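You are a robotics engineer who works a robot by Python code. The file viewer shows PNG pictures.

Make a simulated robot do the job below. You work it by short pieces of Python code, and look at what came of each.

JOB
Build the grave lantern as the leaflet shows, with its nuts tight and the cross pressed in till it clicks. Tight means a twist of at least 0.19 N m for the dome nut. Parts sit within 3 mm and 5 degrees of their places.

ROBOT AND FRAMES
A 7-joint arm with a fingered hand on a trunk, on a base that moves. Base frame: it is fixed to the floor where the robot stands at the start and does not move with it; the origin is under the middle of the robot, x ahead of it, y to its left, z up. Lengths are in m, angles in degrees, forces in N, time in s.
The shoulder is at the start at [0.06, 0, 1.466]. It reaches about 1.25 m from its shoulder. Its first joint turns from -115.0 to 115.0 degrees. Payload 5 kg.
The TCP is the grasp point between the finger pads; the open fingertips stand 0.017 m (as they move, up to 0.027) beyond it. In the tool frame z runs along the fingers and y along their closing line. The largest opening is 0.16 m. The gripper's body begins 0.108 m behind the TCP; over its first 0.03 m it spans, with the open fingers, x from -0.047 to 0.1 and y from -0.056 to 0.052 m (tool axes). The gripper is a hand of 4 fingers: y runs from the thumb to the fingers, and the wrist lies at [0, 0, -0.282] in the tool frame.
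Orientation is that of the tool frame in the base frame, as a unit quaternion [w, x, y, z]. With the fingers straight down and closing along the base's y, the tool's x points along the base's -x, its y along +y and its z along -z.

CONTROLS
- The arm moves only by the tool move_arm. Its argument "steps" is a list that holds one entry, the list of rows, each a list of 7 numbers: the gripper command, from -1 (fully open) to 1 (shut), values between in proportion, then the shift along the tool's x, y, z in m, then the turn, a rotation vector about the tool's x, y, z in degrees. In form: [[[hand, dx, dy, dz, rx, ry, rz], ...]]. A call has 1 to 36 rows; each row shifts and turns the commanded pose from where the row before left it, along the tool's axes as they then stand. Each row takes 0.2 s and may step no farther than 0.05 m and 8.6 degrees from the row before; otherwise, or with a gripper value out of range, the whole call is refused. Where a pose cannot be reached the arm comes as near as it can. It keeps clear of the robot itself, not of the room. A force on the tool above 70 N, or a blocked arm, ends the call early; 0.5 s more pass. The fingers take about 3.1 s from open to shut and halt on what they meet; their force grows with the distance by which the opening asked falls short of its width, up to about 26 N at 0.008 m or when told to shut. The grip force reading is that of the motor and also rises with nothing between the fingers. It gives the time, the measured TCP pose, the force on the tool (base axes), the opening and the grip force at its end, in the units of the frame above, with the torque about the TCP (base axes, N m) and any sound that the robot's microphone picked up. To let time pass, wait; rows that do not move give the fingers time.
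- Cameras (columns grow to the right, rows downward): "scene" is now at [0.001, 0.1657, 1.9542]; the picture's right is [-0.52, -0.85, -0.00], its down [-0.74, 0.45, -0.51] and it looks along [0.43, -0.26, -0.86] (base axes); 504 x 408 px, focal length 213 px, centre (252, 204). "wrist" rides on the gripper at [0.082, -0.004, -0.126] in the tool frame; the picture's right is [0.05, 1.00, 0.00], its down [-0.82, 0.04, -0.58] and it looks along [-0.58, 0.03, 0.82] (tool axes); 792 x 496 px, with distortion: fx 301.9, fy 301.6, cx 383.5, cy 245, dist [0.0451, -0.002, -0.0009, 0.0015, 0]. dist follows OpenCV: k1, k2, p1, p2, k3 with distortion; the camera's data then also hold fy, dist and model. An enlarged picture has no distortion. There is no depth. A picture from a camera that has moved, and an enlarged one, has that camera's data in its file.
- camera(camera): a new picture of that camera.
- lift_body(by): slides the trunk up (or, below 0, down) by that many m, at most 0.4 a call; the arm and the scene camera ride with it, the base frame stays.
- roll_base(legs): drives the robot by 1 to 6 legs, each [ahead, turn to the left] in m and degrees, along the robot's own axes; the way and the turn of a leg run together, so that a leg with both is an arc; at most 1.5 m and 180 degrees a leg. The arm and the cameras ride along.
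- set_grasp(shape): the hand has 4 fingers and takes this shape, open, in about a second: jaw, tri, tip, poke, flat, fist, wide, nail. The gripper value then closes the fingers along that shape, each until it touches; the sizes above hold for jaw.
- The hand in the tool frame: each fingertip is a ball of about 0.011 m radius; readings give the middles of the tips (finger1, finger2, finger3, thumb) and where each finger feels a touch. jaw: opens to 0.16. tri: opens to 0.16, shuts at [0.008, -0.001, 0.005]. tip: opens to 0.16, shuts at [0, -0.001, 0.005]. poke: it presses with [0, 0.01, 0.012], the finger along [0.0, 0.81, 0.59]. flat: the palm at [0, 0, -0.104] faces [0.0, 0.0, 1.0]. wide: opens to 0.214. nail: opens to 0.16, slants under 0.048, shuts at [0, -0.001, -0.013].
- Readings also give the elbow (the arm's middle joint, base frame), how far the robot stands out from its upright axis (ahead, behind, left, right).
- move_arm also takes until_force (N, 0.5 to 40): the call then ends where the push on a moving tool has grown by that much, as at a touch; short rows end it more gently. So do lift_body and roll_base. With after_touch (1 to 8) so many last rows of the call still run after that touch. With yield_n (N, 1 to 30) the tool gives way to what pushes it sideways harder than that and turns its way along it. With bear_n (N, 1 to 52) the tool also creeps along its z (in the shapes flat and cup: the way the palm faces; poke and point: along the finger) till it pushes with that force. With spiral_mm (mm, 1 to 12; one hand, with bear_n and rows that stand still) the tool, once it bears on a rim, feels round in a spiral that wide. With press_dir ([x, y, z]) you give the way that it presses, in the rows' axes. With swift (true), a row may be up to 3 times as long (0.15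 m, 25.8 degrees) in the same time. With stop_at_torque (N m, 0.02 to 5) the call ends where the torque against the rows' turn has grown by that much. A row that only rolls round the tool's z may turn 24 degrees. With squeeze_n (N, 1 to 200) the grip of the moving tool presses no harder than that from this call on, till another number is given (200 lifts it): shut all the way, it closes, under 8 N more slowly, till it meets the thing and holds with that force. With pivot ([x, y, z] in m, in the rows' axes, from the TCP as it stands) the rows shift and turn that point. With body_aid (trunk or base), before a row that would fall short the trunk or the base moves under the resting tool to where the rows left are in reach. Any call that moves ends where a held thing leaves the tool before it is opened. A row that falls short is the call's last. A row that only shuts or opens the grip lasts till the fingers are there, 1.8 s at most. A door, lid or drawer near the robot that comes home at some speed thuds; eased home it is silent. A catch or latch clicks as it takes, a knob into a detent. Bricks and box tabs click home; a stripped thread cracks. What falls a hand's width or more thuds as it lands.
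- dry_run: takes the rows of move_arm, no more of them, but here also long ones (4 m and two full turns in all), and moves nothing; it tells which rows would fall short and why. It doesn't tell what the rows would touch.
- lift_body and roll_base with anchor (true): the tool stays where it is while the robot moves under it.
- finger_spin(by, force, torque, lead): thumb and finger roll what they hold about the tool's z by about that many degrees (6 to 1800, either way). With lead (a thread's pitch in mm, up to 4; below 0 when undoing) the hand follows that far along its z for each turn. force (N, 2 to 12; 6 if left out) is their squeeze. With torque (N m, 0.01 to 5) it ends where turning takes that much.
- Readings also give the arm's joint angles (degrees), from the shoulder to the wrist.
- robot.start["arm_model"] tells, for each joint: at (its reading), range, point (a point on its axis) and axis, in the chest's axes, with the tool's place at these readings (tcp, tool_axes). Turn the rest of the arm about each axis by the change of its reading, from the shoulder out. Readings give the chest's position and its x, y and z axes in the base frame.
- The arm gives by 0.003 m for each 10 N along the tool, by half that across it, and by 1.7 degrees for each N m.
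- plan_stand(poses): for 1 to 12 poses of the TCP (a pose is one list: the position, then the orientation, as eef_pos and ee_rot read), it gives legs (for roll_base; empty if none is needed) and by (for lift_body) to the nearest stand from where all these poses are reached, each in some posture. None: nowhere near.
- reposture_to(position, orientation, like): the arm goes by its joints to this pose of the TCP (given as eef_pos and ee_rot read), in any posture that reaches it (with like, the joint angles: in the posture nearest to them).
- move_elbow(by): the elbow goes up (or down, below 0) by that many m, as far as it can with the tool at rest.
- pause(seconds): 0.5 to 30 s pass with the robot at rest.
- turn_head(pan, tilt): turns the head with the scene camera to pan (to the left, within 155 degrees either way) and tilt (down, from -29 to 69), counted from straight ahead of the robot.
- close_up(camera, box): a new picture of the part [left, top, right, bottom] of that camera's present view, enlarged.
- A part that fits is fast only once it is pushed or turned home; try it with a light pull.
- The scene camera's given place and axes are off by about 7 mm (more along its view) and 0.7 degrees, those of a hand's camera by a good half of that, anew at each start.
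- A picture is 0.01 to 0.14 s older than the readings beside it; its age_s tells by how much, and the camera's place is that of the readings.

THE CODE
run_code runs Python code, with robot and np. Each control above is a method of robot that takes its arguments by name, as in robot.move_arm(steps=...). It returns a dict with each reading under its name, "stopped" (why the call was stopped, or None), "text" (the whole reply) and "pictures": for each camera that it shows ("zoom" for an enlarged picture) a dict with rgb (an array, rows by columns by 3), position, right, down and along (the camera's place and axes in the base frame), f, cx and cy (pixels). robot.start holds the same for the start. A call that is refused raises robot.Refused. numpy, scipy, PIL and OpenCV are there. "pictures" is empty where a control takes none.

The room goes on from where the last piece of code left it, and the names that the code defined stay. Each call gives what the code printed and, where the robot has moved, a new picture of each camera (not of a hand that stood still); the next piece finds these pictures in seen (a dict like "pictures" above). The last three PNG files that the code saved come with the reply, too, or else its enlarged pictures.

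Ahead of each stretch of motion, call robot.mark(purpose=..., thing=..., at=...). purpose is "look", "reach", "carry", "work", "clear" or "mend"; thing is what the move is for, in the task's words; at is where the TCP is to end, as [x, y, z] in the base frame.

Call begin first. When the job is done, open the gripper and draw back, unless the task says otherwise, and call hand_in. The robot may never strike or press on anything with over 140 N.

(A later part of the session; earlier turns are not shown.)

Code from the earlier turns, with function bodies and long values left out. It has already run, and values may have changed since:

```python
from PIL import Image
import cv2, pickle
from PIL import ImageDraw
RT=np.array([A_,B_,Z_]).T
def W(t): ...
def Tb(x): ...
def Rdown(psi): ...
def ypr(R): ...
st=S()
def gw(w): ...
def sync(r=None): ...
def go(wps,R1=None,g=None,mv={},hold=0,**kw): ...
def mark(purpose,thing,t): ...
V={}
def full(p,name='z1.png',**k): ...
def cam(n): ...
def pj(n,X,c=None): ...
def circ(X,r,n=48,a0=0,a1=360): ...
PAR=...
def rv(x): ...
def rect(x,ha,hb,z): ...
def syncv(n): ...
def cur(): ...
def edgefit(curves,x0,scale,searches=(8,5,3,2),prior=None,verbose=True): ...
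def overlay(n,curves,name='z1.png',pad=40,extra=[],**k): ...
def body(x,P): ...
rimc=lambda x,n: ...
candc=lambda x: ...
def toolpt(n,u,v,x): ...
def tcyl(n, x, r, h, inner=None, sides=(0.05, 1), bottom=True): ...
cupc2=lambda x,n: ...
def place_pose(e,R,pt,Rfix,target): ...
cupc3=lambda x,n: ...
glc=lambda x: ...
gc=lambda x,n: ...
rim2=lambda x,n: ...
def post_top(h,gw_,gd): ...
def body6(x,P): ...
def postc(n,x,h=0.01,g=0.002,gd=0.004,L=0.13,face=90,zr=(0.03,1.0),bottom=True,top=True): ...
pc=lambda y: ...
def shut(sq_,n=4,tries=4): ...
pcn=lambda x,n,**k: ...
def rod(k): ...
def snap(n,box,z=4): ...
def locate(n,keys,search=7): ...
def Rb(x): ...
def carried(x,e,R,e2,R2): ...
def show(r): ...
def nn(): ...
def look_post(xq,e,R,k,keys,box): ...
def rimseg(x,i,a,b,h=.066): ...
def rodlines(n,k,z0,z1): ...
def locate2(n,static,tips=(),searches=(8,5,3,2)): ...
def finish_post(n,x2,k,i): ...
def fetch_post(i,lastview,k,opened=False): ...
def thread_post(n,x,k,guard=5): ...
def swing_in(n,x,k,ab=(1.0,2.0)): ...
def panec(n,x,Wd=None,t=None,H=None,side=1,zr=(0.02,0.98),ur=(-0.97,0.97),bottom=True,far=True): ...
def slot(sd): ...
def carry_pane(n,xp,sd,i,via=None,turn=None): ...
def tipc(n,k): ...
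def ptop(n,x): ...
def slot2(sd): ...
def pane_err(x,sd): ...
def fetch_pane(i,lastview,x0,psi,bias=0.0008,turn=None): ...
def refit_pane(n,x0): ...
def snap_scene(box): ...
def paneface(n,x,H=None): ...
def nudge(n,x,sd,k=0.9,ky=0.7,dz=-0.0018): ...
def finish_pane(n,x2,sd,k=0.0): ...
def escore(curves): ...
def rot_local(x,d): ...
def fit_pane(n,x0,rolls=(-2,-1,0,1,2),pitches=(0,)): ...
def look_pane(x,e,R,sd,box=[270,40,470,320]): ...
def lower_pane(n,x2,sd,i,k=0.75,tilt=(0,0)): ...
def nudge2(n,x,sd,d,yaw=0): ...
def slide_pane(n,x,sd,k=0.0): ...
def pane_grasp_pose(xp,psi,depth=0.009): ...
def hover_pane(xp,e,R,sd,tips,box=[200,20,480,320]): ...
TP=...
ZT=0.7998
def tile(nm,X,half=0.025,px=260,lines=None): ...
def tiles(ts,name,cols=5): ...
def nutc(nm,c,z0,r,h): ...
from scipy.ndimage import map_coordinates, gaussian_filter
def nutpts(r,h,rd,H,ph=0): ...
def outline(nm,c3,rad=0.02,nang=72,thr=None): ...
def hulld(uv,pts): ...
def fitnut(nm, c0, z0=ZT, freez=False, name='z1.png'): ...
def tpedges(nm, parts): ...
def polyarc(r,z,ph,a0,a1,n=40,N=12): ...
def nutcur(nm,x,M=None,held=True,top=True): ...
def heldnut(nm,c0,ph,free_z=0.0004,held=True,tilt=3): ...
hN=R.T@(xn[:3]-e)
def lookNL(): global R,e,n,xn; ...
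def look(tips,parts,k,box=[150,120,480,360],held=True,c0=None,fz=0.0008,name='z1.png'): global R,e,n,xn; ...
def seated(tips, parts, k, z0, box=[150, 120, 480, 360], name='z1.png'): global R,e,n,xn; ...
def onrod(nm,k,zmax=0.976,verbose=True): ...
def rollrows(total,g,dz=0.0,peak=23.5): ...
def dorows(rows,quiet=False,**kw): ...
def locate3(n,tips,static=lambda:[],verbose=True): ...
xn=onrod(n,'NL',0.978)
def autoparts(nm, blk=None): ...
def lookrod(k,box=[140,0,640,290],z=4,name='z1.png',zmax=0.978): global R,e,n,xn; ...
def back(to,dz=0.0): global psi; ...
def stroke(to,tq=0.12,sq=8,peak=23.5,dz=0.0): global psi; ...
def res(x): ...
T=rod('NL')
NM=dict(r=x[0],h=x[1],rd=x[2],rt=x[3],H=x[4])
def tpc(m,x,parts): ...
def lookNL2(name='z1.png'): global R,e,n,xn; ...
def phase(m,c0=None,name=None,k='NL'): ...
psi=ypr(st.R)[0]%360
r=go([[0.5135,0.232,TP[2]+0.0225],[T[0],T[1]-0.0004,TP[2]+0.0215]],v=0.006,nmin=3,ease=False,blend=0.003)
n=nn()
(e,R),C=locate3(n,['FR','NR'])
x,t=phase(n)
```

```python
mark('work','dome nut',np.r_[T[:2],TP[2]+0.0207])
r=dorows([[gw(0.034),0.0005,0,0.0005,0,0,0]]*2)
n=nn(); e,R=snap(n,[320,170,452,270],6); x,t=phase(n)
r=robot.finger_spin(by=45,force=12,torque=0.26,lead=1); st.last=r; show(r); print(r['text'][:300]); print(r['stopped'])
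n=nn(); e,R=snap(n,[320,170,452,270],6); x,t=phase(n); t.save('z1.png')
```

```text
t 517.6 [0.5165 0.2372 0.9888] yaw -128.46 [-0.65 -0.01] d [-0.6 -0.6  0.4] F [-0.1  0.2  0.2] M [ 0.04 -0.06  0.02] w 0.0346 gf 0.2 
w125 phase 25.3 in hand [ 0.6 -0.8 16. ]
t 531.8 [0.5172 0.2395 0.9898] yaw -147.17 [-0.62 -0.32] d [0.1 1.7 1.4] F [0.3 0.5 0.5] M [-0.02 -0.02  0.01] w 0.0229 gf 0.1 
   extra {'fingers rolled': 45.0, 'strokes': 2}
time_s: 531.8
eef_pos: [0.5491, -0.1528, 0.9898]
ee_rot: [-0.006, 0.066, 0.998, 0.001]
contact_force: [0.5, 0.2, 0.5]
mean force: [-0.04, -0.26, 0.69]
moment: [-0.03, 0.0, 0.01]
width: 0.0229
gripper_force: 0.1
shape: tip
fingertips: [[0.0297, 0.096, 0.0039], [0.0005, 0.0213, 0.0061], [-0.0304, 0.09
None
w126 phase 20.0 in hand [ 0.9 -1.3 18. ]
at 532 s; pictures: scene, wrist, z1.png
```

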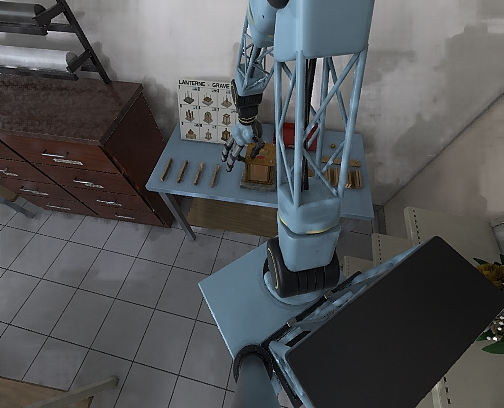

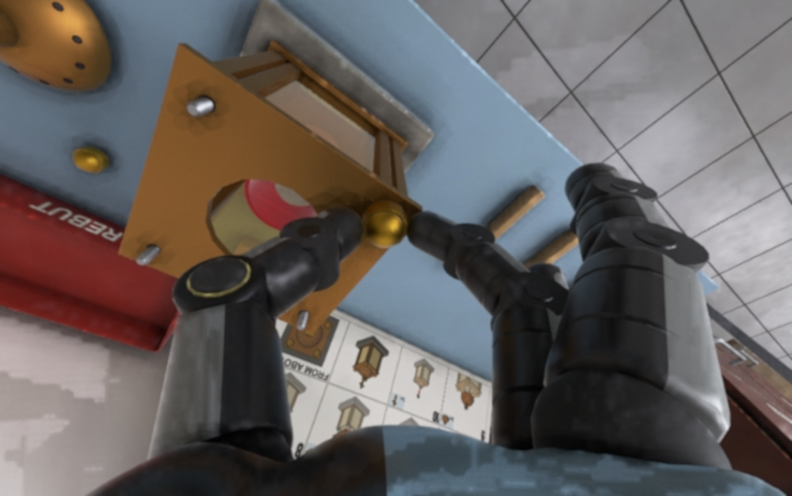

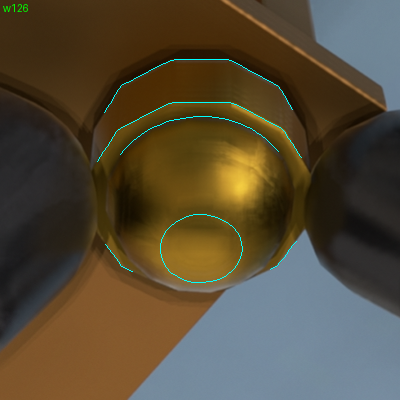

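```python
print(r['text'])
def phase(m,c0=None,k='NL',px=400,lines=True):
    T_=rod(k); c0=np.r_[T_[:2],TP[2]+0.004] if c0 is None else c0
    # centre first (round features), then the facet angle by a full scan
    best=max((escore(nutcur(m,np.r_[c0+[da,db,0],0,0,ph])),da,db,ph) for da in np.arange(-.002,.00201,.0004) for db in np.arange(-.002,.00201,.0004) for ph in range(0,30,6))
    x=edgefit(lambda x: nutcur(m,x),np.r_[c0+[best[1],best[2],0],0,0,best[3]],[.001]*3+[1]*3,searches=(3,2),prior=[.002,.002,.0005,.3,.3,10],verbose=False)
    cand=[]
    for ph in range(0,30,5):
        y=edgefit(lambda x: nutcur(m,x),np.r_[x[:3],0,0,ph+0.01],[.001]*3+[1]*3,searches=(3,2,2),prior=[.002,.002,.0005,.3,.3,10],verbose=False)
        cand.append((escore(nutcur(m,y)[:2]),y))
    x=max(cand,key=lambda c:c[0])[1]
    e_,R_=V[m]['_tcp']; print(m,'phase',round(x[5]%30,1),'in hand',np.round(R_.T@(x[:3]-e_)*1000,1),[(round(s,1),round(y[5]%30)) for s,y in cand])
    return x,tile(m,x[:3]+[0,0,0.01],half=0.02,px=px,lines=[pj(m,P) for _,P in nutcur(m,x)] if lines else None)
tiles([phase(m,px=420,lines=False)[1] for m in ('w124','w125','w126')],'z1.png',3)
```

```text
time_s: 531.8
eef_pos: [0.5491, -0.1528, 0.9898]
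ee_rot: [-0.006, 0.066, 0.998, 0.001]
contact_force: [0.5, 0.2, 0.5]
mean force: [-0.04, -0.26, 0.69]
moment: [-0.03, 0.0, 0.01]
width: 0.0229
gripper_force: 0.1
shape: tip
fingertips: [[0.0297, 0.096, 0.0039], [0.0005, 0.0213, 0.0061], [-0.0304, 0.0955, 0.004], [-0.0002, -0.0252, 0.0033]]
touch: [-, [-0.0017, 0.0114, 0.0052], -, [0.0013, -0.0129, 0.0054]]
joint angles: [20.9, 20.1, 4.2, 124.3, -2.4, 36.4, -97.5]
elbow: [0.2577, -0.0734, 1.6223]
trunk travel left (down, up): [-0.521, 0.469]
robot x, y, heading: [0.0047, 0.0015, -0.1]
stands out: [0.616, 0.31, 0.35, 0.35]
chest position: [-0.0012, 0.001, 1.1668]
chest axes: [[1.0, 0.0, -0.0001], [0.0, 1.0, 0.0], [0.0001, 0.0, 1.0]]
head pan, tilt: [-31.4, 59.4]
fingers rolled: 45.0
strokes: 2
w124 phase 17.7 in hand [ 1.2 -1.1 17.6] [(np.float32(10.6), 18), (np.float32(10.6), 17), (np.float32(10.6), 17), (np.float32(10.6), 17), (np.float32(10.6), 18), (np.float32(10.6), 18)]
w125 phase 17.4 in hand [ 0.8 -0.1 17.1] [(np.float32(7.4), 29), (np.float32(11.3), 16), (np.float32(11.5), 17), (np.float32(11.5), 17), (np.float32(11.5), 17), (np.float32(11.5), 17)]
w126 phase 19.9 in hand [ 0.9 -1.3 18. ] [(np.float32(12.2), 20), (np.float32(7.9), 5), (np.float32(12.2), 20), (np.float32(12.2), 20), (np.float32(12.2), 20), (np.float32(12.2), 20)]
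at 532 s; pictures: z1.png
```

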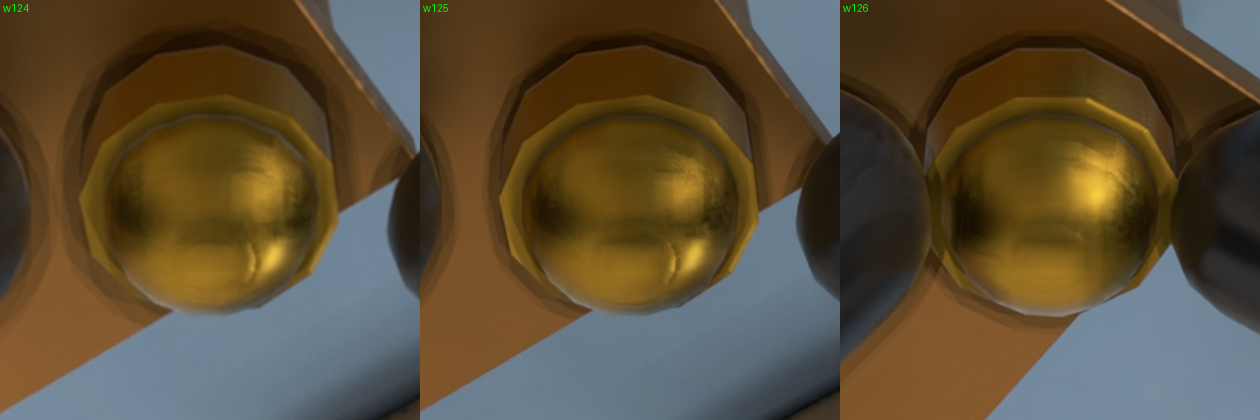

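```python
XS={m:phase(m)[0] for m in ('w115','w119','w125','w126','w113','w106','w107','w104')}
def unwrap(m,x,z,r0,r1,nr=70,na=1080):
    t=np.radians(np.linspace(0,360,na,endpoint=False)); rr=np.linspace(r1,r0,nr)
    P=np.stack([rr[:,None]*np.cos(t),rr[:,None]*np.sin(t),np.full((nr,na),z)],-1).reshape(-1,3)
    uv=pj(m,body(x,P)); im=np.asarray(V[m]['rgb'],np.float32)
    return cv2.remap(im,uv[:,0].reshape(nr,na).astype(np.float32),uv[:,1].reshape(nr,na).astype(np.float32),cv2.INTER_CUBIC)
rows_=[]
for m,x in XS.items():
    u=unwrap(m,x,NM['h'],0.0095,0.0130,100); u=np.clip(u*1.5,0,255).astype(np.uint8); im=Image.fromarray(u); d=ImageDraw.Draw(im); d.text((2,2),m,fill=(0,255,0))
    for a in range(0,360,30): d.line([(a*3,0),(a*3,6)],fill=(0,255,0)); d.text((a*3+2,88),str(a),fill=(0,255,0))
    rows_.append(np.asarray(im))
Image.fromarray(np.concatenate(rows_)).save('z1.png')
```

```text
w115 phase 17.2 in hand [-2.8  2.1 20.9] [(np.float32(10.7), 17), (np.float32(10.7), 17), (np.float32(10.7), 17), (np.float32(10.7), 17), (np.float32(10.7), 17), (np.float32(10.7), 17)]
w119 phase 17.6 in hand [ 0.5  0.4 16.7] [(np.float32(11.1), 18), (np.float32(11.3), 18), (np.float32(11.3), 18), (np.float32(11.3), 18), (np.float32(11.3), 18), (np.float32(11.3), 18)]
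w125 phase 17.4 in hand [ 0.8 -0.1 17.1] [(np.float32(7.4), 29), (np.float32(11.3), 16), (np.float32(11.5), 17), (np.float32(11.5), 17), (np.float32(11.5), 17), (np.float32(11.5), 17)]
w126 phase 19.9 in hand [ 0.9 -1.3 18. ] [(np.float32(12.2), 20), (np.float32(7.9), 5), (np.float32(12.2), 20), (np.float32(12.2), 20), (np.float32(12.2), 20), (np.float32(12.2), 20)]
w113 phase 18.1 in hand [ 1.4 -0.7 16.5] [(np.float32(13.1), 18), (np.float32(13.1), 18), (np.float32(13.1), 18), (np.float32(13.1), 18), (np.float32(13.1), 18), (np.float32(13.1), 18)]
w106 phase 20.6 in hand [-0.3  0.7 16.3] [(np.float32(11.5), 21), (np.float32(11.5), 21), (np.float32(11.5), 21), (np.float32(11.5), 21), (np.float32(11.5), 21), (np.float32(11.5), 21)]
w107 phase 17.5 in hand [ 0.2  1.  17.1] [(np.float32(10.8), 17), (np.float32(10.8), 17), (np.float32(10.8), 17), (np.float32(10.8), 17), (np.float32(10.8), 17), (np.float32(10.8), 17)]
w104 phase 3.6 in hand [ 1.4  0.1 40.5] [(np.float32(9.5), 4), (np.float32(9.5), 4), (np.float32(9.5), 4), (np.float32(9.5), 4), (np.float32(9.5), 4), (np.float32(9.5), 4)]
at 532 s; pictures: z1.png
```

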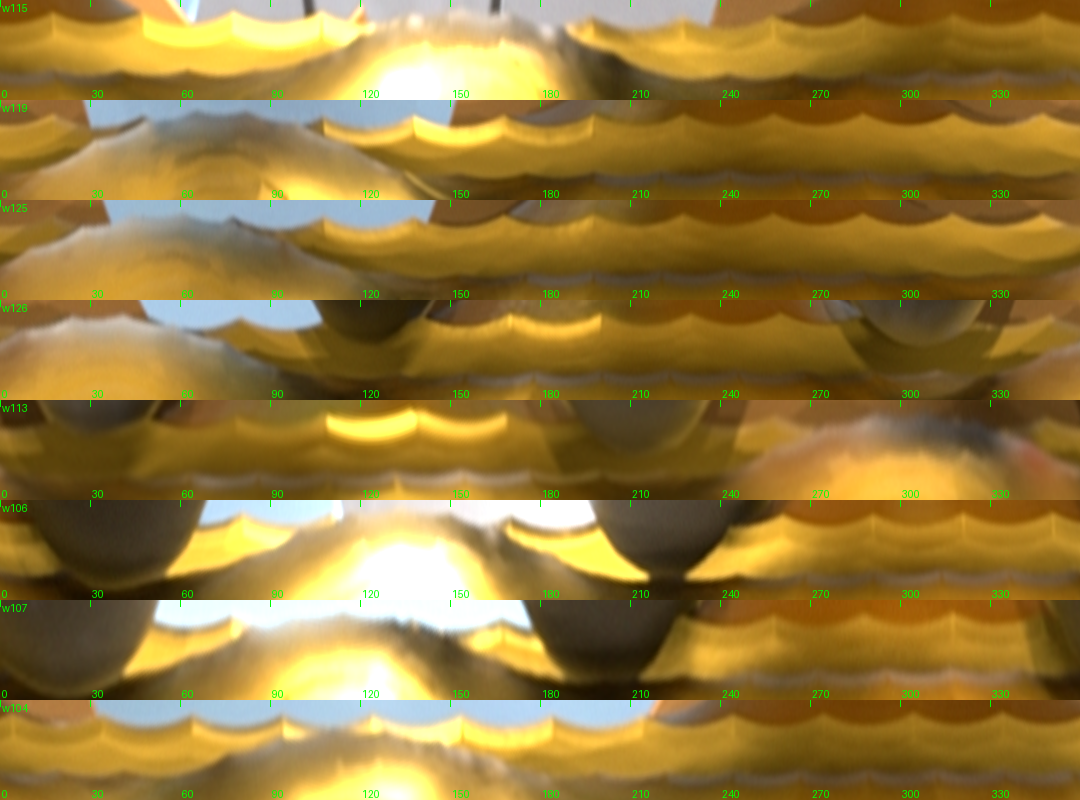

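```python
def ang90(m,x):
    o,_=cam(m); az=np.degrees(np.arctan2(o[1]-x[1],o[0]-x[0]))%360
    u=unwrap(m,x,NM['h'],0.0098,0.0112,71,720); rr=np.linspace(0.0112,0.0098,71)
    ch=gaussian_filter(u[...,0]+u[...,1]-2*u[...,2],(2,2)); g=ch[:-6]-ch[6:]; w=np.clip(g-0.5*g.max(0),0,None)
    rad=(w*rr[3:-3,None]).sum(0)/(w.sum(0)+1e-6); t=np.arange(720)*0.5; d=(t-az+180)%360-180; s=np.abs(d)<50
    A=np.stack([np.cos(np.radians(16*t[s])),np.sin(np.radians(16*t[s])),np.ones(s.sum()),d[s],d[s]**2],1)
    c,*_=np.linalg.lstsq(A,rad[s],rcond=None); p16=(np.degrees(np.arctan2(c[1],c[0]))/16)%22.5
    cands=[x[5]%30+30*k for k in range(3)]; err=[((a-p16+11.25)%22.5-11.25) for a in cands]; k=int(np.argmin(np.abs(err)))
    return round(cands[k],1),np.round(err,1),round(np.hypot(c[0],c[1])*1000,3)
for m in ('w100','w102','w108','w109','w110','w111','w114','w116','w118','w122','w124'):
    try: XS[m]=phase(m,c0=np.r_[T[:2],TP[2]+(0.0075 if m in('w100','w102') else 0.004)])[0]
    except Exception as ex: print(m,ex)
for m in sorted(XS): print(m,V[m]['read']['time_s'],ang90(m,XS[m]))
```

```text
w100 phase 14.2 in hand [ 0.2 -0.5 15.6] [(np.float32(9.4), 29), (np.float32(12.8), 14), (np.float32(12.8), 14), (np.float32(12.8), 14), (np.float32(12.8), 14), (np.float32(12.8), 14)]
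w102 phase 4.1 in hand [ 1.2 -1.2 17.4] [(np.float32(9.5), 4), (np.float32(9.5), 4), (np.float32(9.5), 4), (np.float32(9.5), 4), (np.float32(9.5), 4), (np.float32(9.4), 4)]
w108 phase 19.4 in hand [ 0.3  0.7 17.1] [(np.float32(10.8), 20), (np.float32(10.8), 19), (np.float32(10.8), 19), (np.float32(10.8), 19), (np.float32(10.8), 20), (np.float32(10.8), 20)]
w109 phase 18.4 in hand [ 1.2  1.  19.4] [(np.float32(11.0), 18), (np.float32(11.0), 18), (np.float32(11.0), 18), (np.float32(11.0), 18), (np.float32(11.0), 18), (np.float32(11.0), 18)]
w110 phase 18.7 in hand [-0.1  0.7 20.2] [(np.float32(10.8), 19), (np.float32(10.8), 19), (np.float32(10.8), 19), (np.float32(10.8), 19), (np.float32(10.8), 19), (np.float32(10.8), 19)]
w111 phase 18.7 in hand [-0.2  0.7 20.3] [(np.float32(10.4), 19), (np.float32(10.4), 19), (np.float32(10.4), 19), (np.float32(10.4), 19), (np.float32(10.4), 19), (np.float32(10.4), 19)]
w114 phase 17.4 in hand [-2.   1.7 19.7] [(np.float32(7.1), 18), (np.float32(7.1), 17), (np.float32(7.1), 17), (np.float32(7.1), 17), (np.float32(7.1), 18), (np.float32(7.1), 18)]
w116 phase 17.6 in hand [-0.5  1.1 18.9] [(np.float32(10.8), 18), (np.float32(10.8), 17), (np.float32(10.8), 17), (np.float32(10.8), 17), (np.float32(10.8), 18), (np.float32(10.8), 18)]
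w118 phase 17.6 in hand [ 0.4  0.5 16.8] [(np.float32(10.4), 18), (np.float32(10.4), 18), (np.float32(10.4), 18), (np.float32(10.4), 18), (np.float32(10.4), 18), (np.float32(10.4), 18)]
w122 phase 17.3 in hand [ 9.5 -0.5 18.8] [(np.float32(10.5), 18), (np.float32(10.5), 17), (np.float32(10.5), 17), (np.float32(10.5), 17), (np.float32(10.5), 18), (np.float32(10.5), 18)]
w124 phase 17.7 in hand [ 1.2 -1.1 17.6] [(np.float32(10.6), 18), (np.float32(10.6), 17), (np.float32(10.6), 17), (np.float32(10.6), 17), (np.float32(10.6), 18), (np.float32(10.6), 18)]
w100 392.2 (np.float64(74.2), array([ 7.2, -7.8, -0.3]), np.float64(0.074))
w102 422.2 (np.float64(64.1), array([ 7.4, -7.6, -0.1]), np.float64(0.074))
w104 427.7 (np.float64(63.6), array([ 6.9, -8.1, -0.6]), np.float64(0.068))
w106 435.3 (np.float64(20.6), array([ 0. ,  7.5, -7.5]), np.float64(0.075))
w107 445.5 (np.float64(47.5), array([-7.8, -0.3,  7.2]), np.float64(0.077))
w108 456.3 (np.float64(49.4), array([-8.4, -0.9,  6.6]), np.float64(0.068))
w109 466.8 (np.float64(18.4), array([-0.2,  7.3, -7.7]), np.float64(0.067))
w110 476.9 (np.float64(18.7), array([-1.2,  6.3, -8.7]), np.float64(0.062))
w111 476.9 (np.float64(18.7), array([-0.5,  7. , -8. ]), np.float64(0.061))
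w113 482.8 (np.float64(18.1), array([-0.5,  7. , -8. ]), np.float64(0.073))
w114 491.1 (np.float64(17.4), array([ 1.8,  9.3, -5.7]), np.float64(0.63))
w115 493.8 (np.float64(17.2), array([-0.5,  7. , -8. ]), np.float64(0.071))
w116 497.0 (np.float64(17.6), array([-0.1,  7.4, -7.6]), np.float64(0.072))
w118 507.2 (np.float64(17.6), array([-0.4,  7.1, -7.9]), np.float64(0.067))
w119 507.2 (np.float64(17.6), array([-0.2,  7.3, -7.7]), np.float64(0.063))
w122 514.8 (np.float64(17.3), array([-0.3,  7.2, -7.8]), np.float64(0.065))
w124 517.0 (np.float64(17.7), array([ 0.1,  7.6, -7.4]), np.float64(0.076))
w125 517.6 (np.float64(17.4), array([ 0. ,  7.5, -7.5]), np.float64(0.066))
w126 531.8 (np.float64(19.9), array([-0.3,  7.2, -7.8]), np.float64(0.071))
at 532 s; pictures: none, as the robot has not moved
```

```python
sync(st.last); psi=212.8
r=dorows([[gw(0.028),0.0002,0,0.0005,0,0,0]]*2)
n=nn(); e,R=snap(n,[320,170,452,270],6); x,t=phase(n); t.save('z1.png'); print(ang90(n,x), 'line-midflat',((ypr(RT@R)[0]-90-x[5]-15+15)%30)-15)
```

```text
t 532.9 [0.5168 0.2397 0.9884] yaw -147.17 [-0.62 -0.32] d [-0.1  0.4 -0.4] F [-0.2 -0.3 -0.4] M [-0.03  0.04 -0.01] w 0.0277 gf 0.0 
w127 phase 20.1 in hand [ 1.  -1.3 16.9] [(np.float32(12.3), 20), (np.float32(8.0), 6), (np.float32(12.3), 20), (np.float32(12.3), 20), (np.float32(12.3), 20), (np.float32(12.3), 20)]
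(np.float64(20.1), array([-0.3,  7.2, -7.8]), np.float64(0.069)) line-midflat -2.25467436083008
at 533 s; pictures: scene, wrist, z1.png
```

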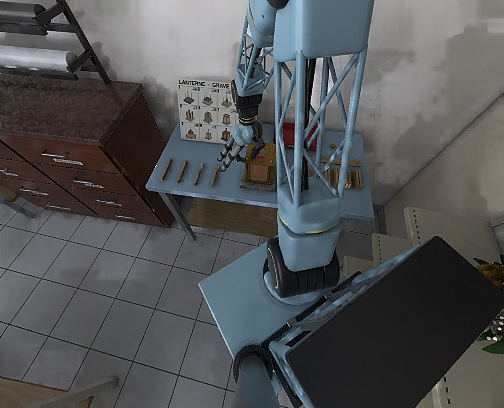

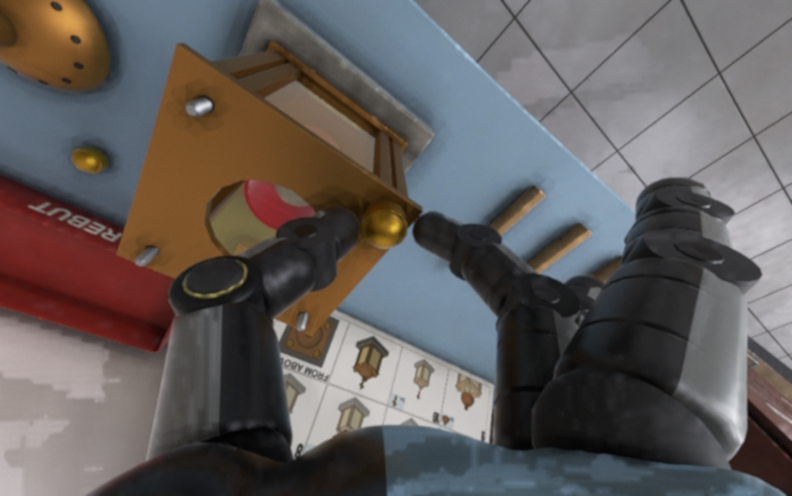

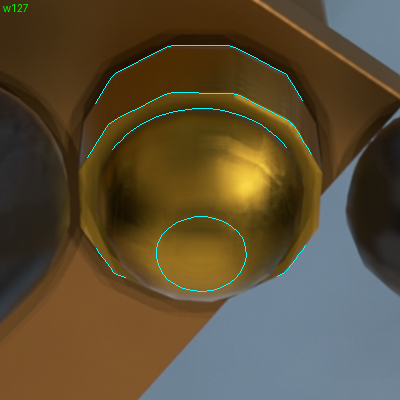

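```python
r=dorows([[gw(0.028),0.0009,0,0,0,0,0]],quiet=True)
n=nn(); e,R=snap(n,[320,170,452,270],6); x,t=phase(n); hx=(R.T@(x[:3]-e))[0]
if abs(hx)<0.0008:
    r=dorows([[1,0,0,0,0,0,0]]*2,squeeze_n=200); print(r.get('touch'),r['fingertips'][1],r['fingertips'][3],r['moment'])
    n=nn(); e,R=snap(n,[320,170,452,270],6); x,t=phase(n); t.save('z1.png')
    r=dorows([[1,0,0,0,0,0,4]]*2,stop_at_torque=0.3); print(r.get('touch'),r['fingertips'][1],r['fingertips'][3],r['moment'])
    n=nn(); e,R=snap(n,[320,170,452,270],6); x,t=phase(n); t.save('z2.png')
```

```text
w128 phase 20.1 in hand [-0.3 -0.8 16.8] [(np.float32(12.7), 20), (np.float32(8.3), 6), (np.float32(12.7), 20), (np.float32(12.7), 20), (np.float32(12.7), 20), (np.float32(12.7), 20)]
t 535.3 [0.5156 0.2387 0.9888] yaw -147.05 [-0.62 -0.32] d [-0.5 -0.2 -0. ] F [-0.8  0.8  0.5] M [-0.02 -0.02  0.08] w 0.0169 gf 26.1 
[None, [-0.0008, 0.0118, 0.0051], None, [0.0007, -0.0133, 0.0043]] [0.0006, 0.0152, 0.0046] [0.0, -0.0194, 0.0028] [-0.03, 0.0, 0.08]
w129 phase 19.4 in hand [-0.5 -1.3 17. ] [(np.float32(10.7), 19), (np.float32(7.2), 6), (np.float32(10.7), 19), (np.float32(10.7), 19), (np.float32(10.7), 19), (np.float32(10.7), 19)]
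t 536.2 [0.515  0.2382 0.9888] yaw -154.66 [-0.55 -0.63] d [-1.1 -0.6 -0. ] F [-3.3 -0.3  1.9] M [-0.09 -0.02  0.22] w 0.0168 gf 26.1 
[None, [-0.0012, 0.0108, 0.0064], None, [0.0003, -0.0126, 0.0059]] [0.0006, 0.0152, 0.0046] [0.0, -0.0194, 0.0028] [-0.08, 0.04, 0.22]
w130 phase 19.3 in hand [-1.3 -1.  17.5] [(np.float32(10.7), 19), (np.float32(7.5), 4), (np.float32(10.7), 19), (np.float32(10.7), 19), (np.float32(10.7), 19), (np.float32(10.7), 19)]
at 536 s; pictures: scene, wrist, z1.png, z2.png
```

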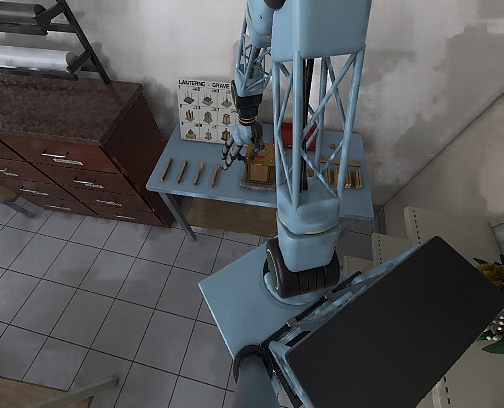

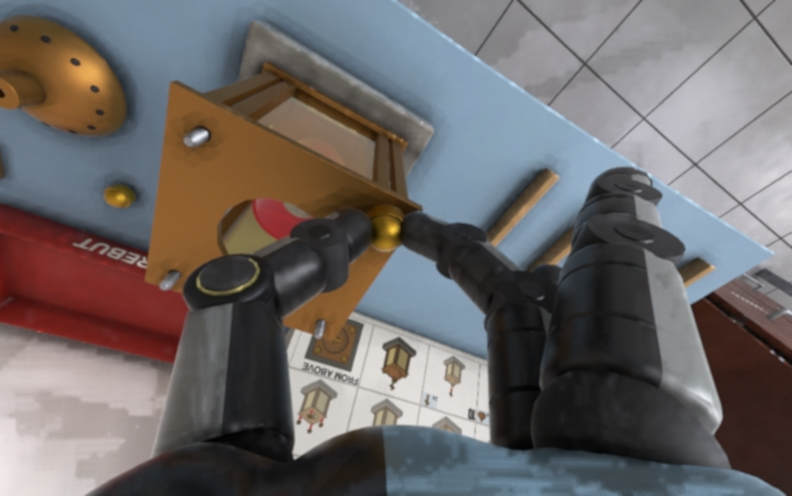

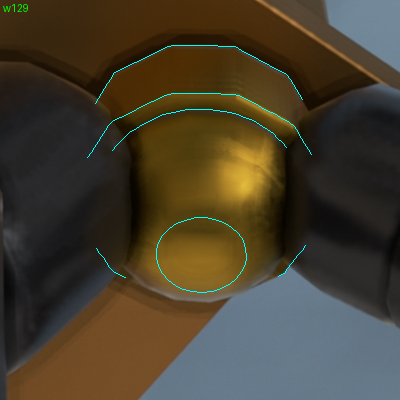

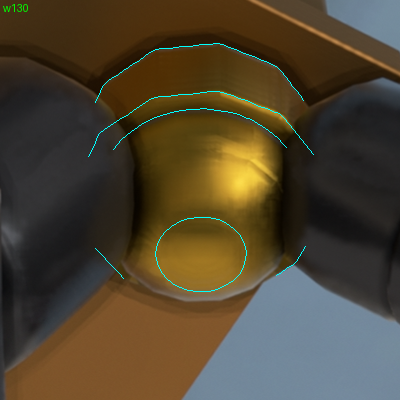

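```python
n=nn(); e,R=snap(n,[100,0,480,370],4)
full(V[n],'z1.png',lines=[pj(n,rect(TP,.066,.066,TP[2]))]+[pj(n,circ(rod(k),.002)) for k in ('FR','NR','FL')]+[pj(n,rect(PAR['r'],.085,.085,ZT+0.025))])
print(ang90('w130',x))
```

```text
z1.png origin (0, 0) scale 0.616
(np.float64(19.3), array([ 2.1,  9.6, -5.4]), np.float64(0.041))
at 536 s; pictures: z1.png
```

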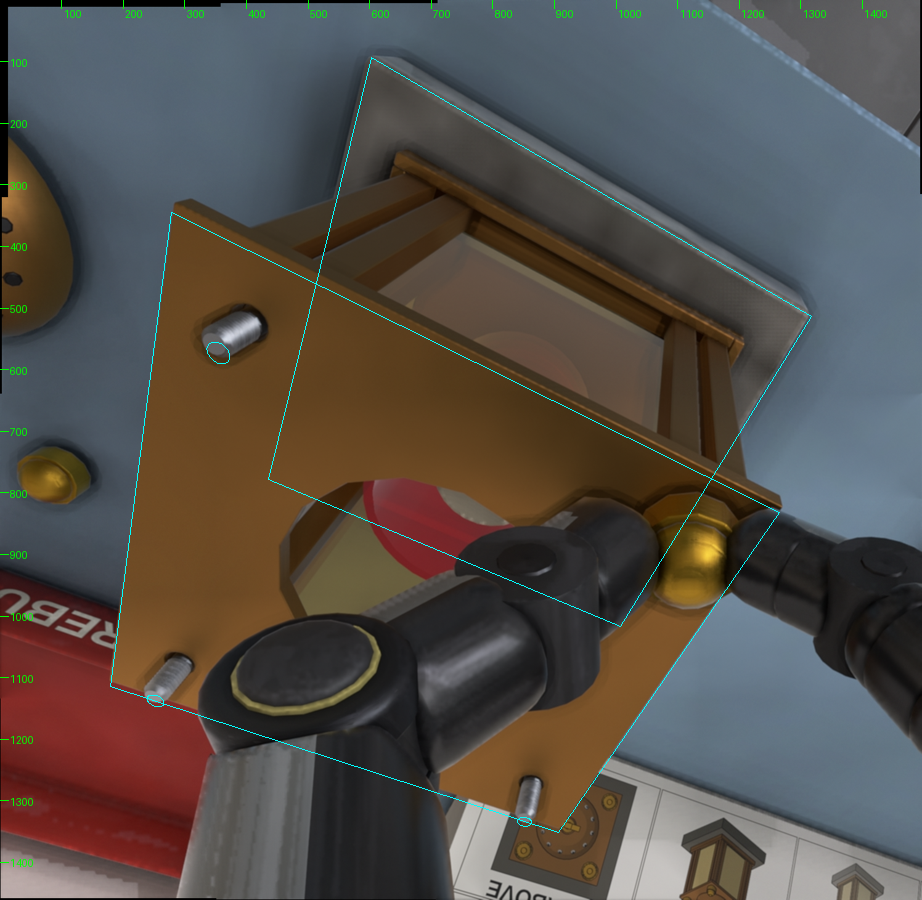

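```python
for i in range(3):
    r=robot.pause(seconds=0.5); st.last=r; print(r['time_s'],r['moment'],r['mean force'],r['gripper_force'],r['fingertips'][1],r['fingertips'][3])
n=nn(); e,R=snap(n,[320,170,452,270],6); x,t=phase(n); t.save('z1.png')
```

```text
536.7 [-0.09, 0.01, 0.2] [-3.09, 1.42, 2.89] 26.0 [0.0006, 0.0152, 0.0046] [0.0, -0.0194, 0.0028]
537.2 [-0.12, 0.04, 0.19] [-3.04, 1.73, 3.41] 25.7 [0.0006, 0.0152, 0.0046] [0.0, -0.0194, 0.0028]
537.7 [-0.09, 0.03, 0.2] [-2.76, 1.72, 3.45] 26.4 [0.0006, 0.0152, 0.0046] [0.0, -0.0194, 0.0028]
w132 phase 19.1 in hand [-1.5 -1.  17.7] [(np.float32(10.5), 19), (np.float32(7.3), 3), (np.float32(10.6), 19), (np.float32(10.5), 19), (np.float32(10.5), 19), (np.float32(10.5), 19)]
at 538 s; pictures: scene, wrist, z1.png
```

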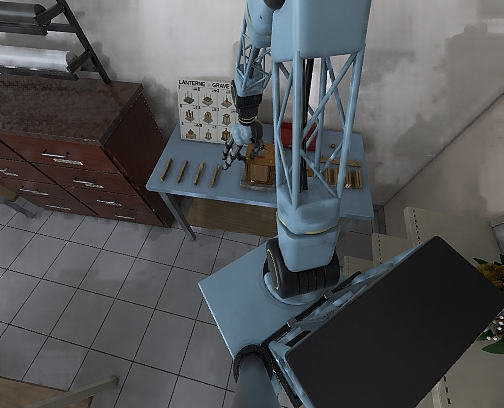

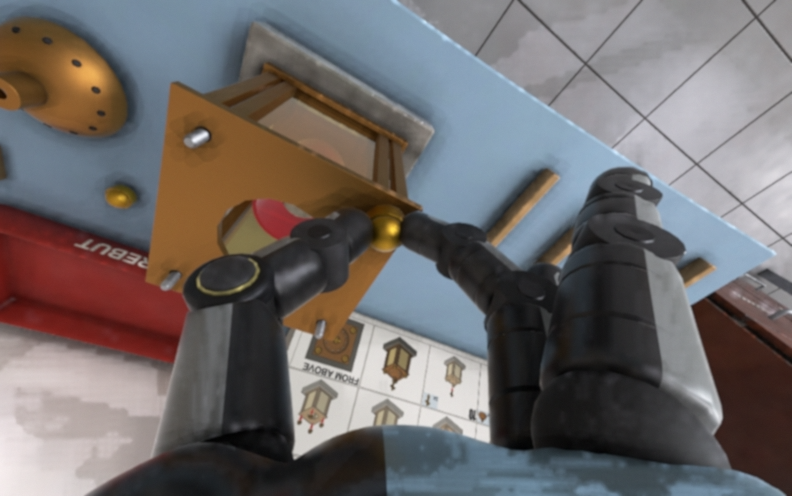

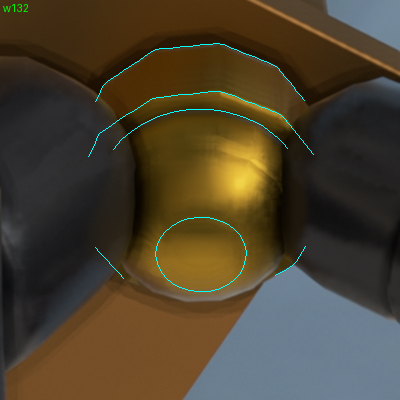

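```python
r=dorows([[1,-0.0012,0,0.0004,0,0,2.0]]); print(r.get('touch'),r['fingertips'][1],r['fingertips'][3],r['moment'])
n=nn(); e,R=snap(n,[320,170,452,270],6); x,t=phase(n); t.save('z1.png')
r=robot.pause(seconds=0.5); st.last=r; print(r['time_s'],r['moment'],r['mean force'],r['gripper_force'])
```

```text
t 538.3 [0.5147 0.2381 0.9891] yaw -156.74 [-0.78 -0.48] d [-2.4 -1.2  0.7] F [-6.4 -1.6  4.6] M [-0.13  0.01  0.18] w 0.0166 gf 25.9 
[None, [-0.0026, 0.0118, 0.0057], None, [-0.0008, -0.0123, 0.0057]] [0.0006, 0.0152, 0.0046] [0.0, -0.0194, 0.0028] [-0.09, 0.09, 0.18]
w133 phase 19.0 in hand [-1.9 -1.  18. ] [(np.float32(10.8), 19), (np.float32(7.6), 7), (np.float32(10.8), 19), (np.float32(10.8), 19), (np.float32(10.8), 19), (np.float32(10.8), 19)]
538.8 [0.12, -0.02, 0.0] [-6.07, 3.78, 7.09] 21.1
at 539 s; pictures: scene, wrist, z1.png
```

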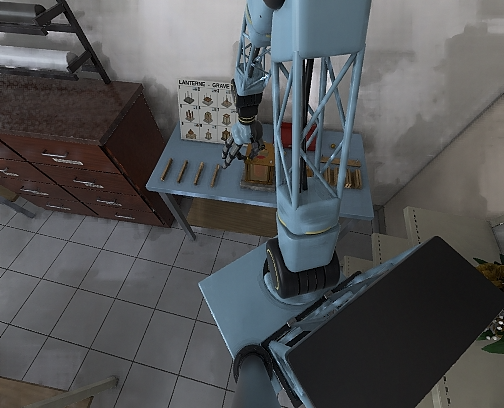

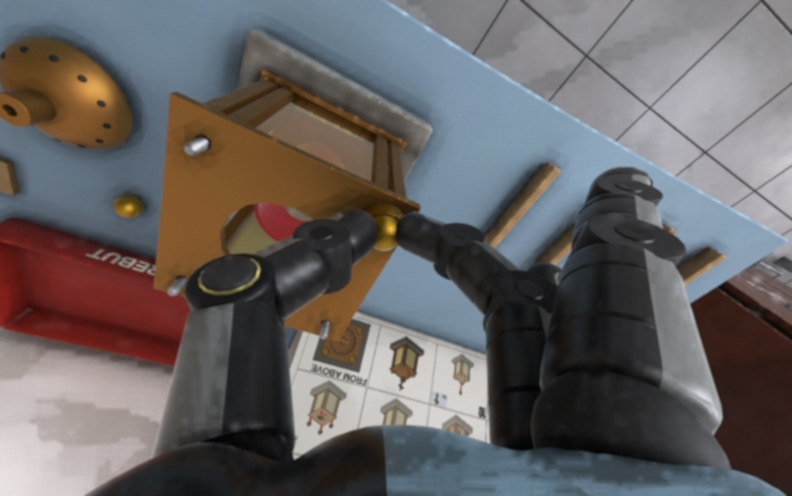

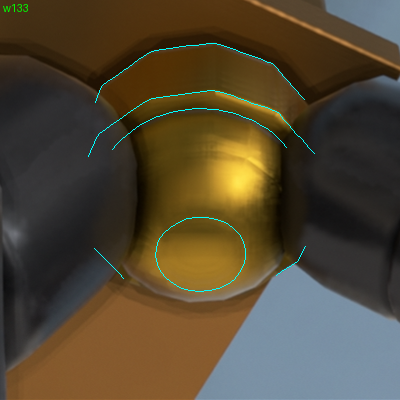

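```python
print(st.last['fingertips'],st.last.get('touch'),st.last['contact_force'],Tb(st.last['eef_pos']))
n=nn(); e,R=snap(n,[320,170,452,270],6); x,t=phase(n,c0=np.r_[T[:2],TP[2]+0.004]); t.save('z1.png')
r=dorows([[gw(0.036),0,0,0,0,0,0]])
n=nn(); e,R=snap(n,[320,170,452,270],6); x,t=phase(n); t.save('z2.png'); print(ang90(n,x))
```

```text
[[0.0301, 0.1059, -0.0005], [0.0001, 0.0133, 0.0041], [-0.0293, 0.0951, 0.0053], [-0.0001, -0.0173, 0.0026]] [None, [-0.0023, 0.0098, 0.0123], None, [-0.0013, -0.0111, 0.0052]] [-5.2, 5.4, 6.6] [0.5141 0.2393 0.9926]
w134 phase 19.2 in hand [-2.3 -1.7 19.5] [(np.float32(10.1), 19), (np.float32(7.4), 4), (np.float32(10.1), 19), (np.float32(10.1), 19), (np.float32(10.1), 19), (np.float32(10.1), 19)]
t 541.4 [0.5123 0.2392 0.9946] yaw -157.2 [-0.86 -0.13] d [-4.8 -0.1  6.2] F [-0.6 -0.7  0.7] M [ 0.01 -0.01 -0.01] w 0.036 gf 0.1 
w135 phase 19.2 in hand [-2.4 -2.6 21.3] [(np.float32(12.2), 19), (np.float32(8.2), 5), (np.float32(12.2), 19), (np.float32(12.2), 19), (np.float32(12.2), 19), (np.float32(12.2), 19)]
(np.float64(19.2), array([-0.3,  7.2, -7.8]), np.float64(0.07))
at 541 s; pictures: scene, wrist, z1.png, z2.png
```

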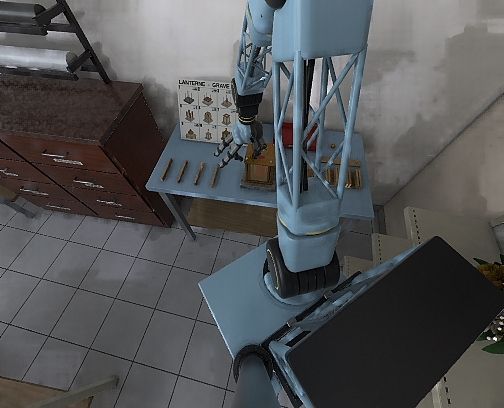

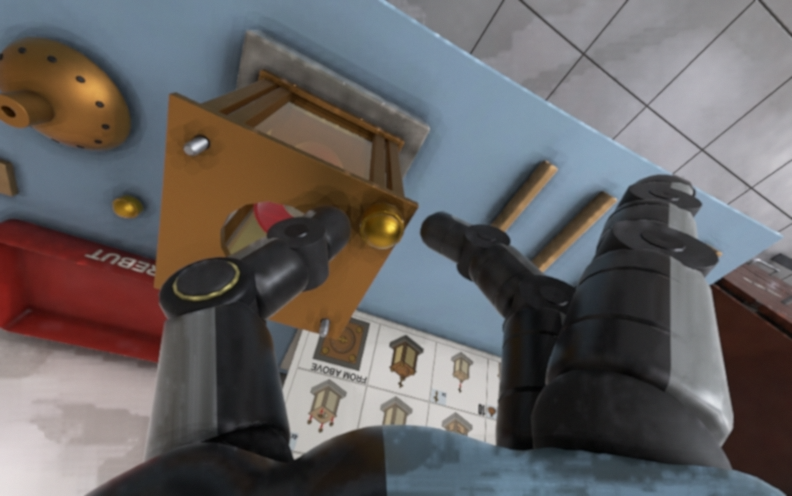

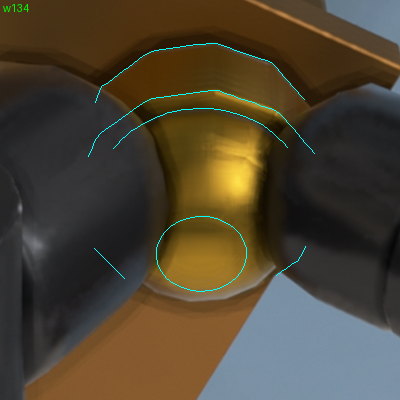

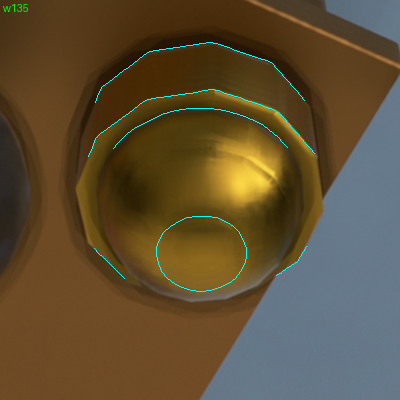

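```python
ANG={'NL':19.2}
c=np.array([0.7109,0.011]); psi=183
mark('reach','dome nut',[c[0],c[1],0.818])
p0=cur()
r=go([p0+[0,0,0.045],[0.66,0.09,1.035],[c[0],c[1],1.0],[c[0],c[1],0.856]],Rdown(psi),gw(0.038),blend=[0.025,0.05,0.04],rspan=(0.1,0.6))
def tablenut(c,name='z1.png'):
    global n,e,R,xn
    n=nn(); e,R=snap(n,[320,150,452,270],6)
    c1,ph=fitnut(n,c,z0=0.8025,name=None)
    cand=[edgefit(lambda y: nutcur(n,y,held=False),np.r_[c1,0,0,p_+.01],[.001]*3+[1]*3,searches=(4,3,2),prior=[.003,.003,.0004,.1,.1,10],verbose=False) for p_ in (ph,ph+10,ph+20)]
    xn=max(cand,key=lambda y: escore(nutcur(n,y,held=False)[:2]))
    print('tcp',e,ypr(RT@R),'nut',xn,'in hand',np.round(R.T@(xn[:3]-e)*1000,1))
    tile(n,xn[:3]+[0,0,0.01],half=0.025,px=500,lines=[pj(n,P) for _,P in nutcur(n,xn,held=False)]).save(name)
NS=np.array([0.0125,0.010,0.0099,0.019])
tablenut(c)
```

```text
t 544.8 [0.7089 0.0109 0.8544] yaw -177.05 [-0.3   0.13] d [-2.  -0.1 -1.6] F [-0.1 -0.5  1. ] M [-0.01 -0.02  0.  ] w 0.037 gf 0.0 
nut [0.7097 0.0101] dz -0.0 phase 13.4 n 69 res 1.21
tcp [0.7094 0.0108 0.8547] (np.float64(-177.01), array([-0.26,  0.05])) nut [ 0.7094  0.0101  0.8025 -0.0055 -0.0721 44.0926] in hand [-0.2 -0.7 52.2]
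at 545 s; pictures: scene, wrist, z1.png
```

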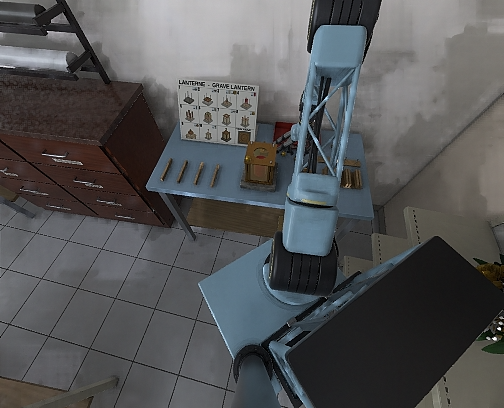

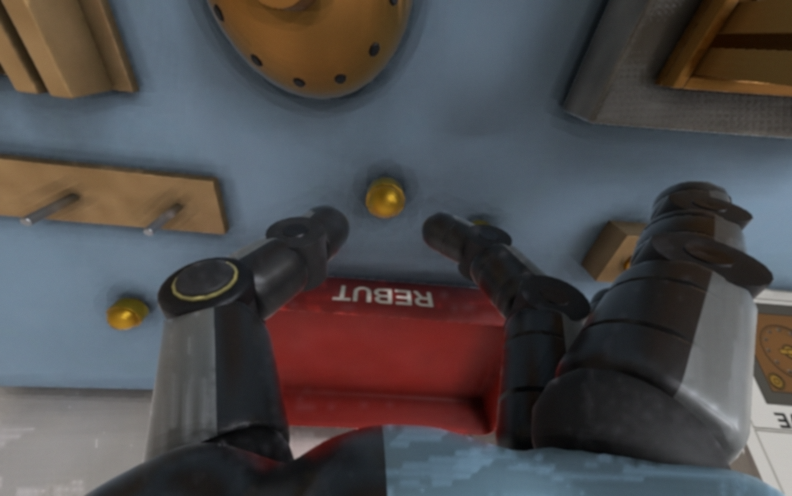

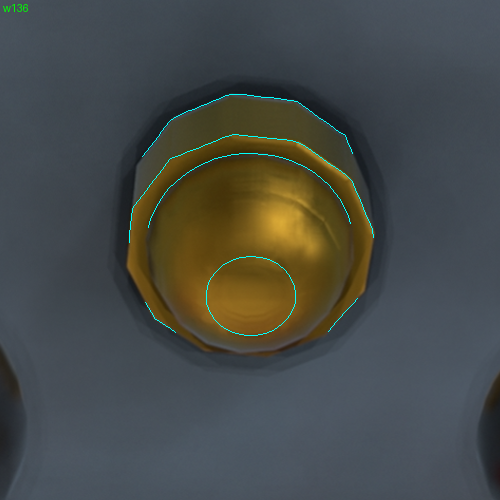

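```python
def picknut(psi):
    global n,e,R,xn,hN
    syncv(n); Rg=RT.T@Rdown(psi); tgt=xn[:3]-Rg@np.array([0,-0.0003,0.0163])
    r=go([tgt+[0,0,0.006]],Rdown(psi),v=0.015,nmin=3)
    r=go([tgt],Rdown(psi),v=0.003,ease=False,mv=dict(until_force=2))
    n=nn(); e,R=snap(n,[320,170,452,270],6)
    y=edgefit(lambda y: nutcur(n,y,held=False),xn,[.001]*3+[1]*3,searches=(10,6,3,2),prior=[.003,.003,.0004,.1,.1,10],verbose=False); h=R.T@(y[:3]-e); print('in hand',np.round(h*1000,1))
    return h
h=picknut(183)
if abs(h[0])<0.0016 and abs(h[1])<0.004 and h[2]<0.018:
    r=shut(8,n=2)
    n=nn(); e,R=snap(n,[320,170,452,270],6); xn,t=phase(n,c0=e+R@[h[0],-0.001,h[2]]); t.save('z1.png'); hN=R.T@(xn[:3]-e)
```

```text
t 545.8 [0.7097 0.0121 0.8248] yaw -177.05 [0.17 0.19] d [0.3 1.6 0. ] F [ 0.1 -0.7  0. ] M [ 0.01 -0.01  0.04] w 0.037 gf 0.1 
t 547.3 [0.7102 0.0113 0.8179] yaw -177.05 [0.17 0.19] d [ 0.8  0.9 -0.9] F [-0.6 -0.7  0.4] M [-0.   -0.03  0.02] w 0.0376 gf 0.1 STOP stopped in row 3: the force on the tool changed by as much as was aske
in hand [ 1.  -0.5 16.4]
t 549.4 [0.7101 0.0113 0.8176] yaw -177.05 [0.11 0.04] d [-0.1  0.  -0.3] F [ 0.3 -1.   1.2] M [-0.01 -0.01  0.  ] w 0.0219 gf 8.0 
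[[0.0302, 0.1021, 0.001], [-0.0002, 0.02, 0.0057], [-0.0298, 0.1031, 0.0013], [0.0001, -0.0225, 0.0038]]
w138 phase 10.7 in hand [ 0.8 -1.1 15.7] [(np.float32(10.2), 3), (np.float32(14.2), 11), (np.float32(14.2), 11), (np.float32(14.2), 11), (np.float32(14.2), 11), (np.float32(9.6), 26)]
at 549 s; pictures: scene, wrist, z1.png
```

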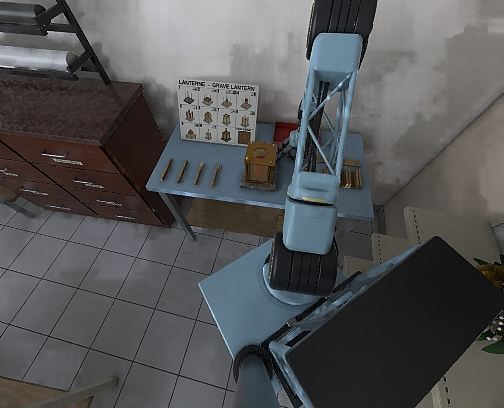

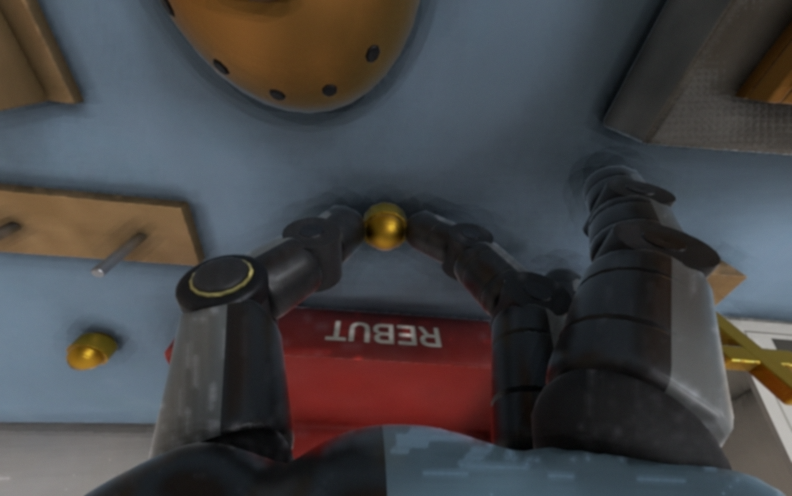

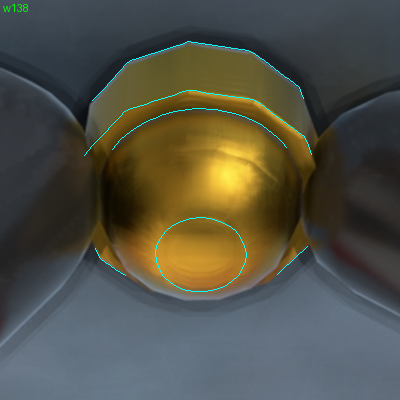

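```python
SK=0.0042
def hover(k,psi,via,gap=0.006,**kw):
    syncv(n); Rg=RT.T@Rdown(psi); T_=rod(k); tgt=T_+[0,0,SK+gap]-Rg@hN
    mark('carry','dome nut',tgt-[0,0,gap+0.008])
    p0=cur()
    go([p0+[0,0,0.016]],v=0.008,ease=False,mv=dict(quiet=True))
    return go(list(via)+[tgt+[0,0,0.018],tgt],Rdown(psi),**kw)
p0=cur()
r=hover('FL',232,[np.r_[p0[:2],1.03]],blend=[0.04,0.02],rspan=(0.55,0.95))
print(r['fingertips'])
n=nn(); e,R=snap(n,[100,0,640,300],4)
full(V[n],'z1.png',lines=[pj(n,rect(TP,.066,.066,TP[2]))]+[pj(n,circ(rod(k),.002)) for k in ('FR','NR','FL')])
```

```text
t 554.6 [0.6159 0.2399 1.0064] yaw -128.01 [0. 0.] d [-1.4  0.2  0. ] F [ 0.1 -0.  -1. ] M [0.   0.01 0.03] w 0.0219 gf 8.1 
[[0.0301, 0.0945, 0.0043], [-0.0002, 0.02, 0.0057], [-0.0302, 0.0968, 0.0035], [0.0001, -0.0225, 0.0038]]
z1.png origin (0, 0) scale 0.5191
at 555 s; pictures: scene, wrist, z1.png
```

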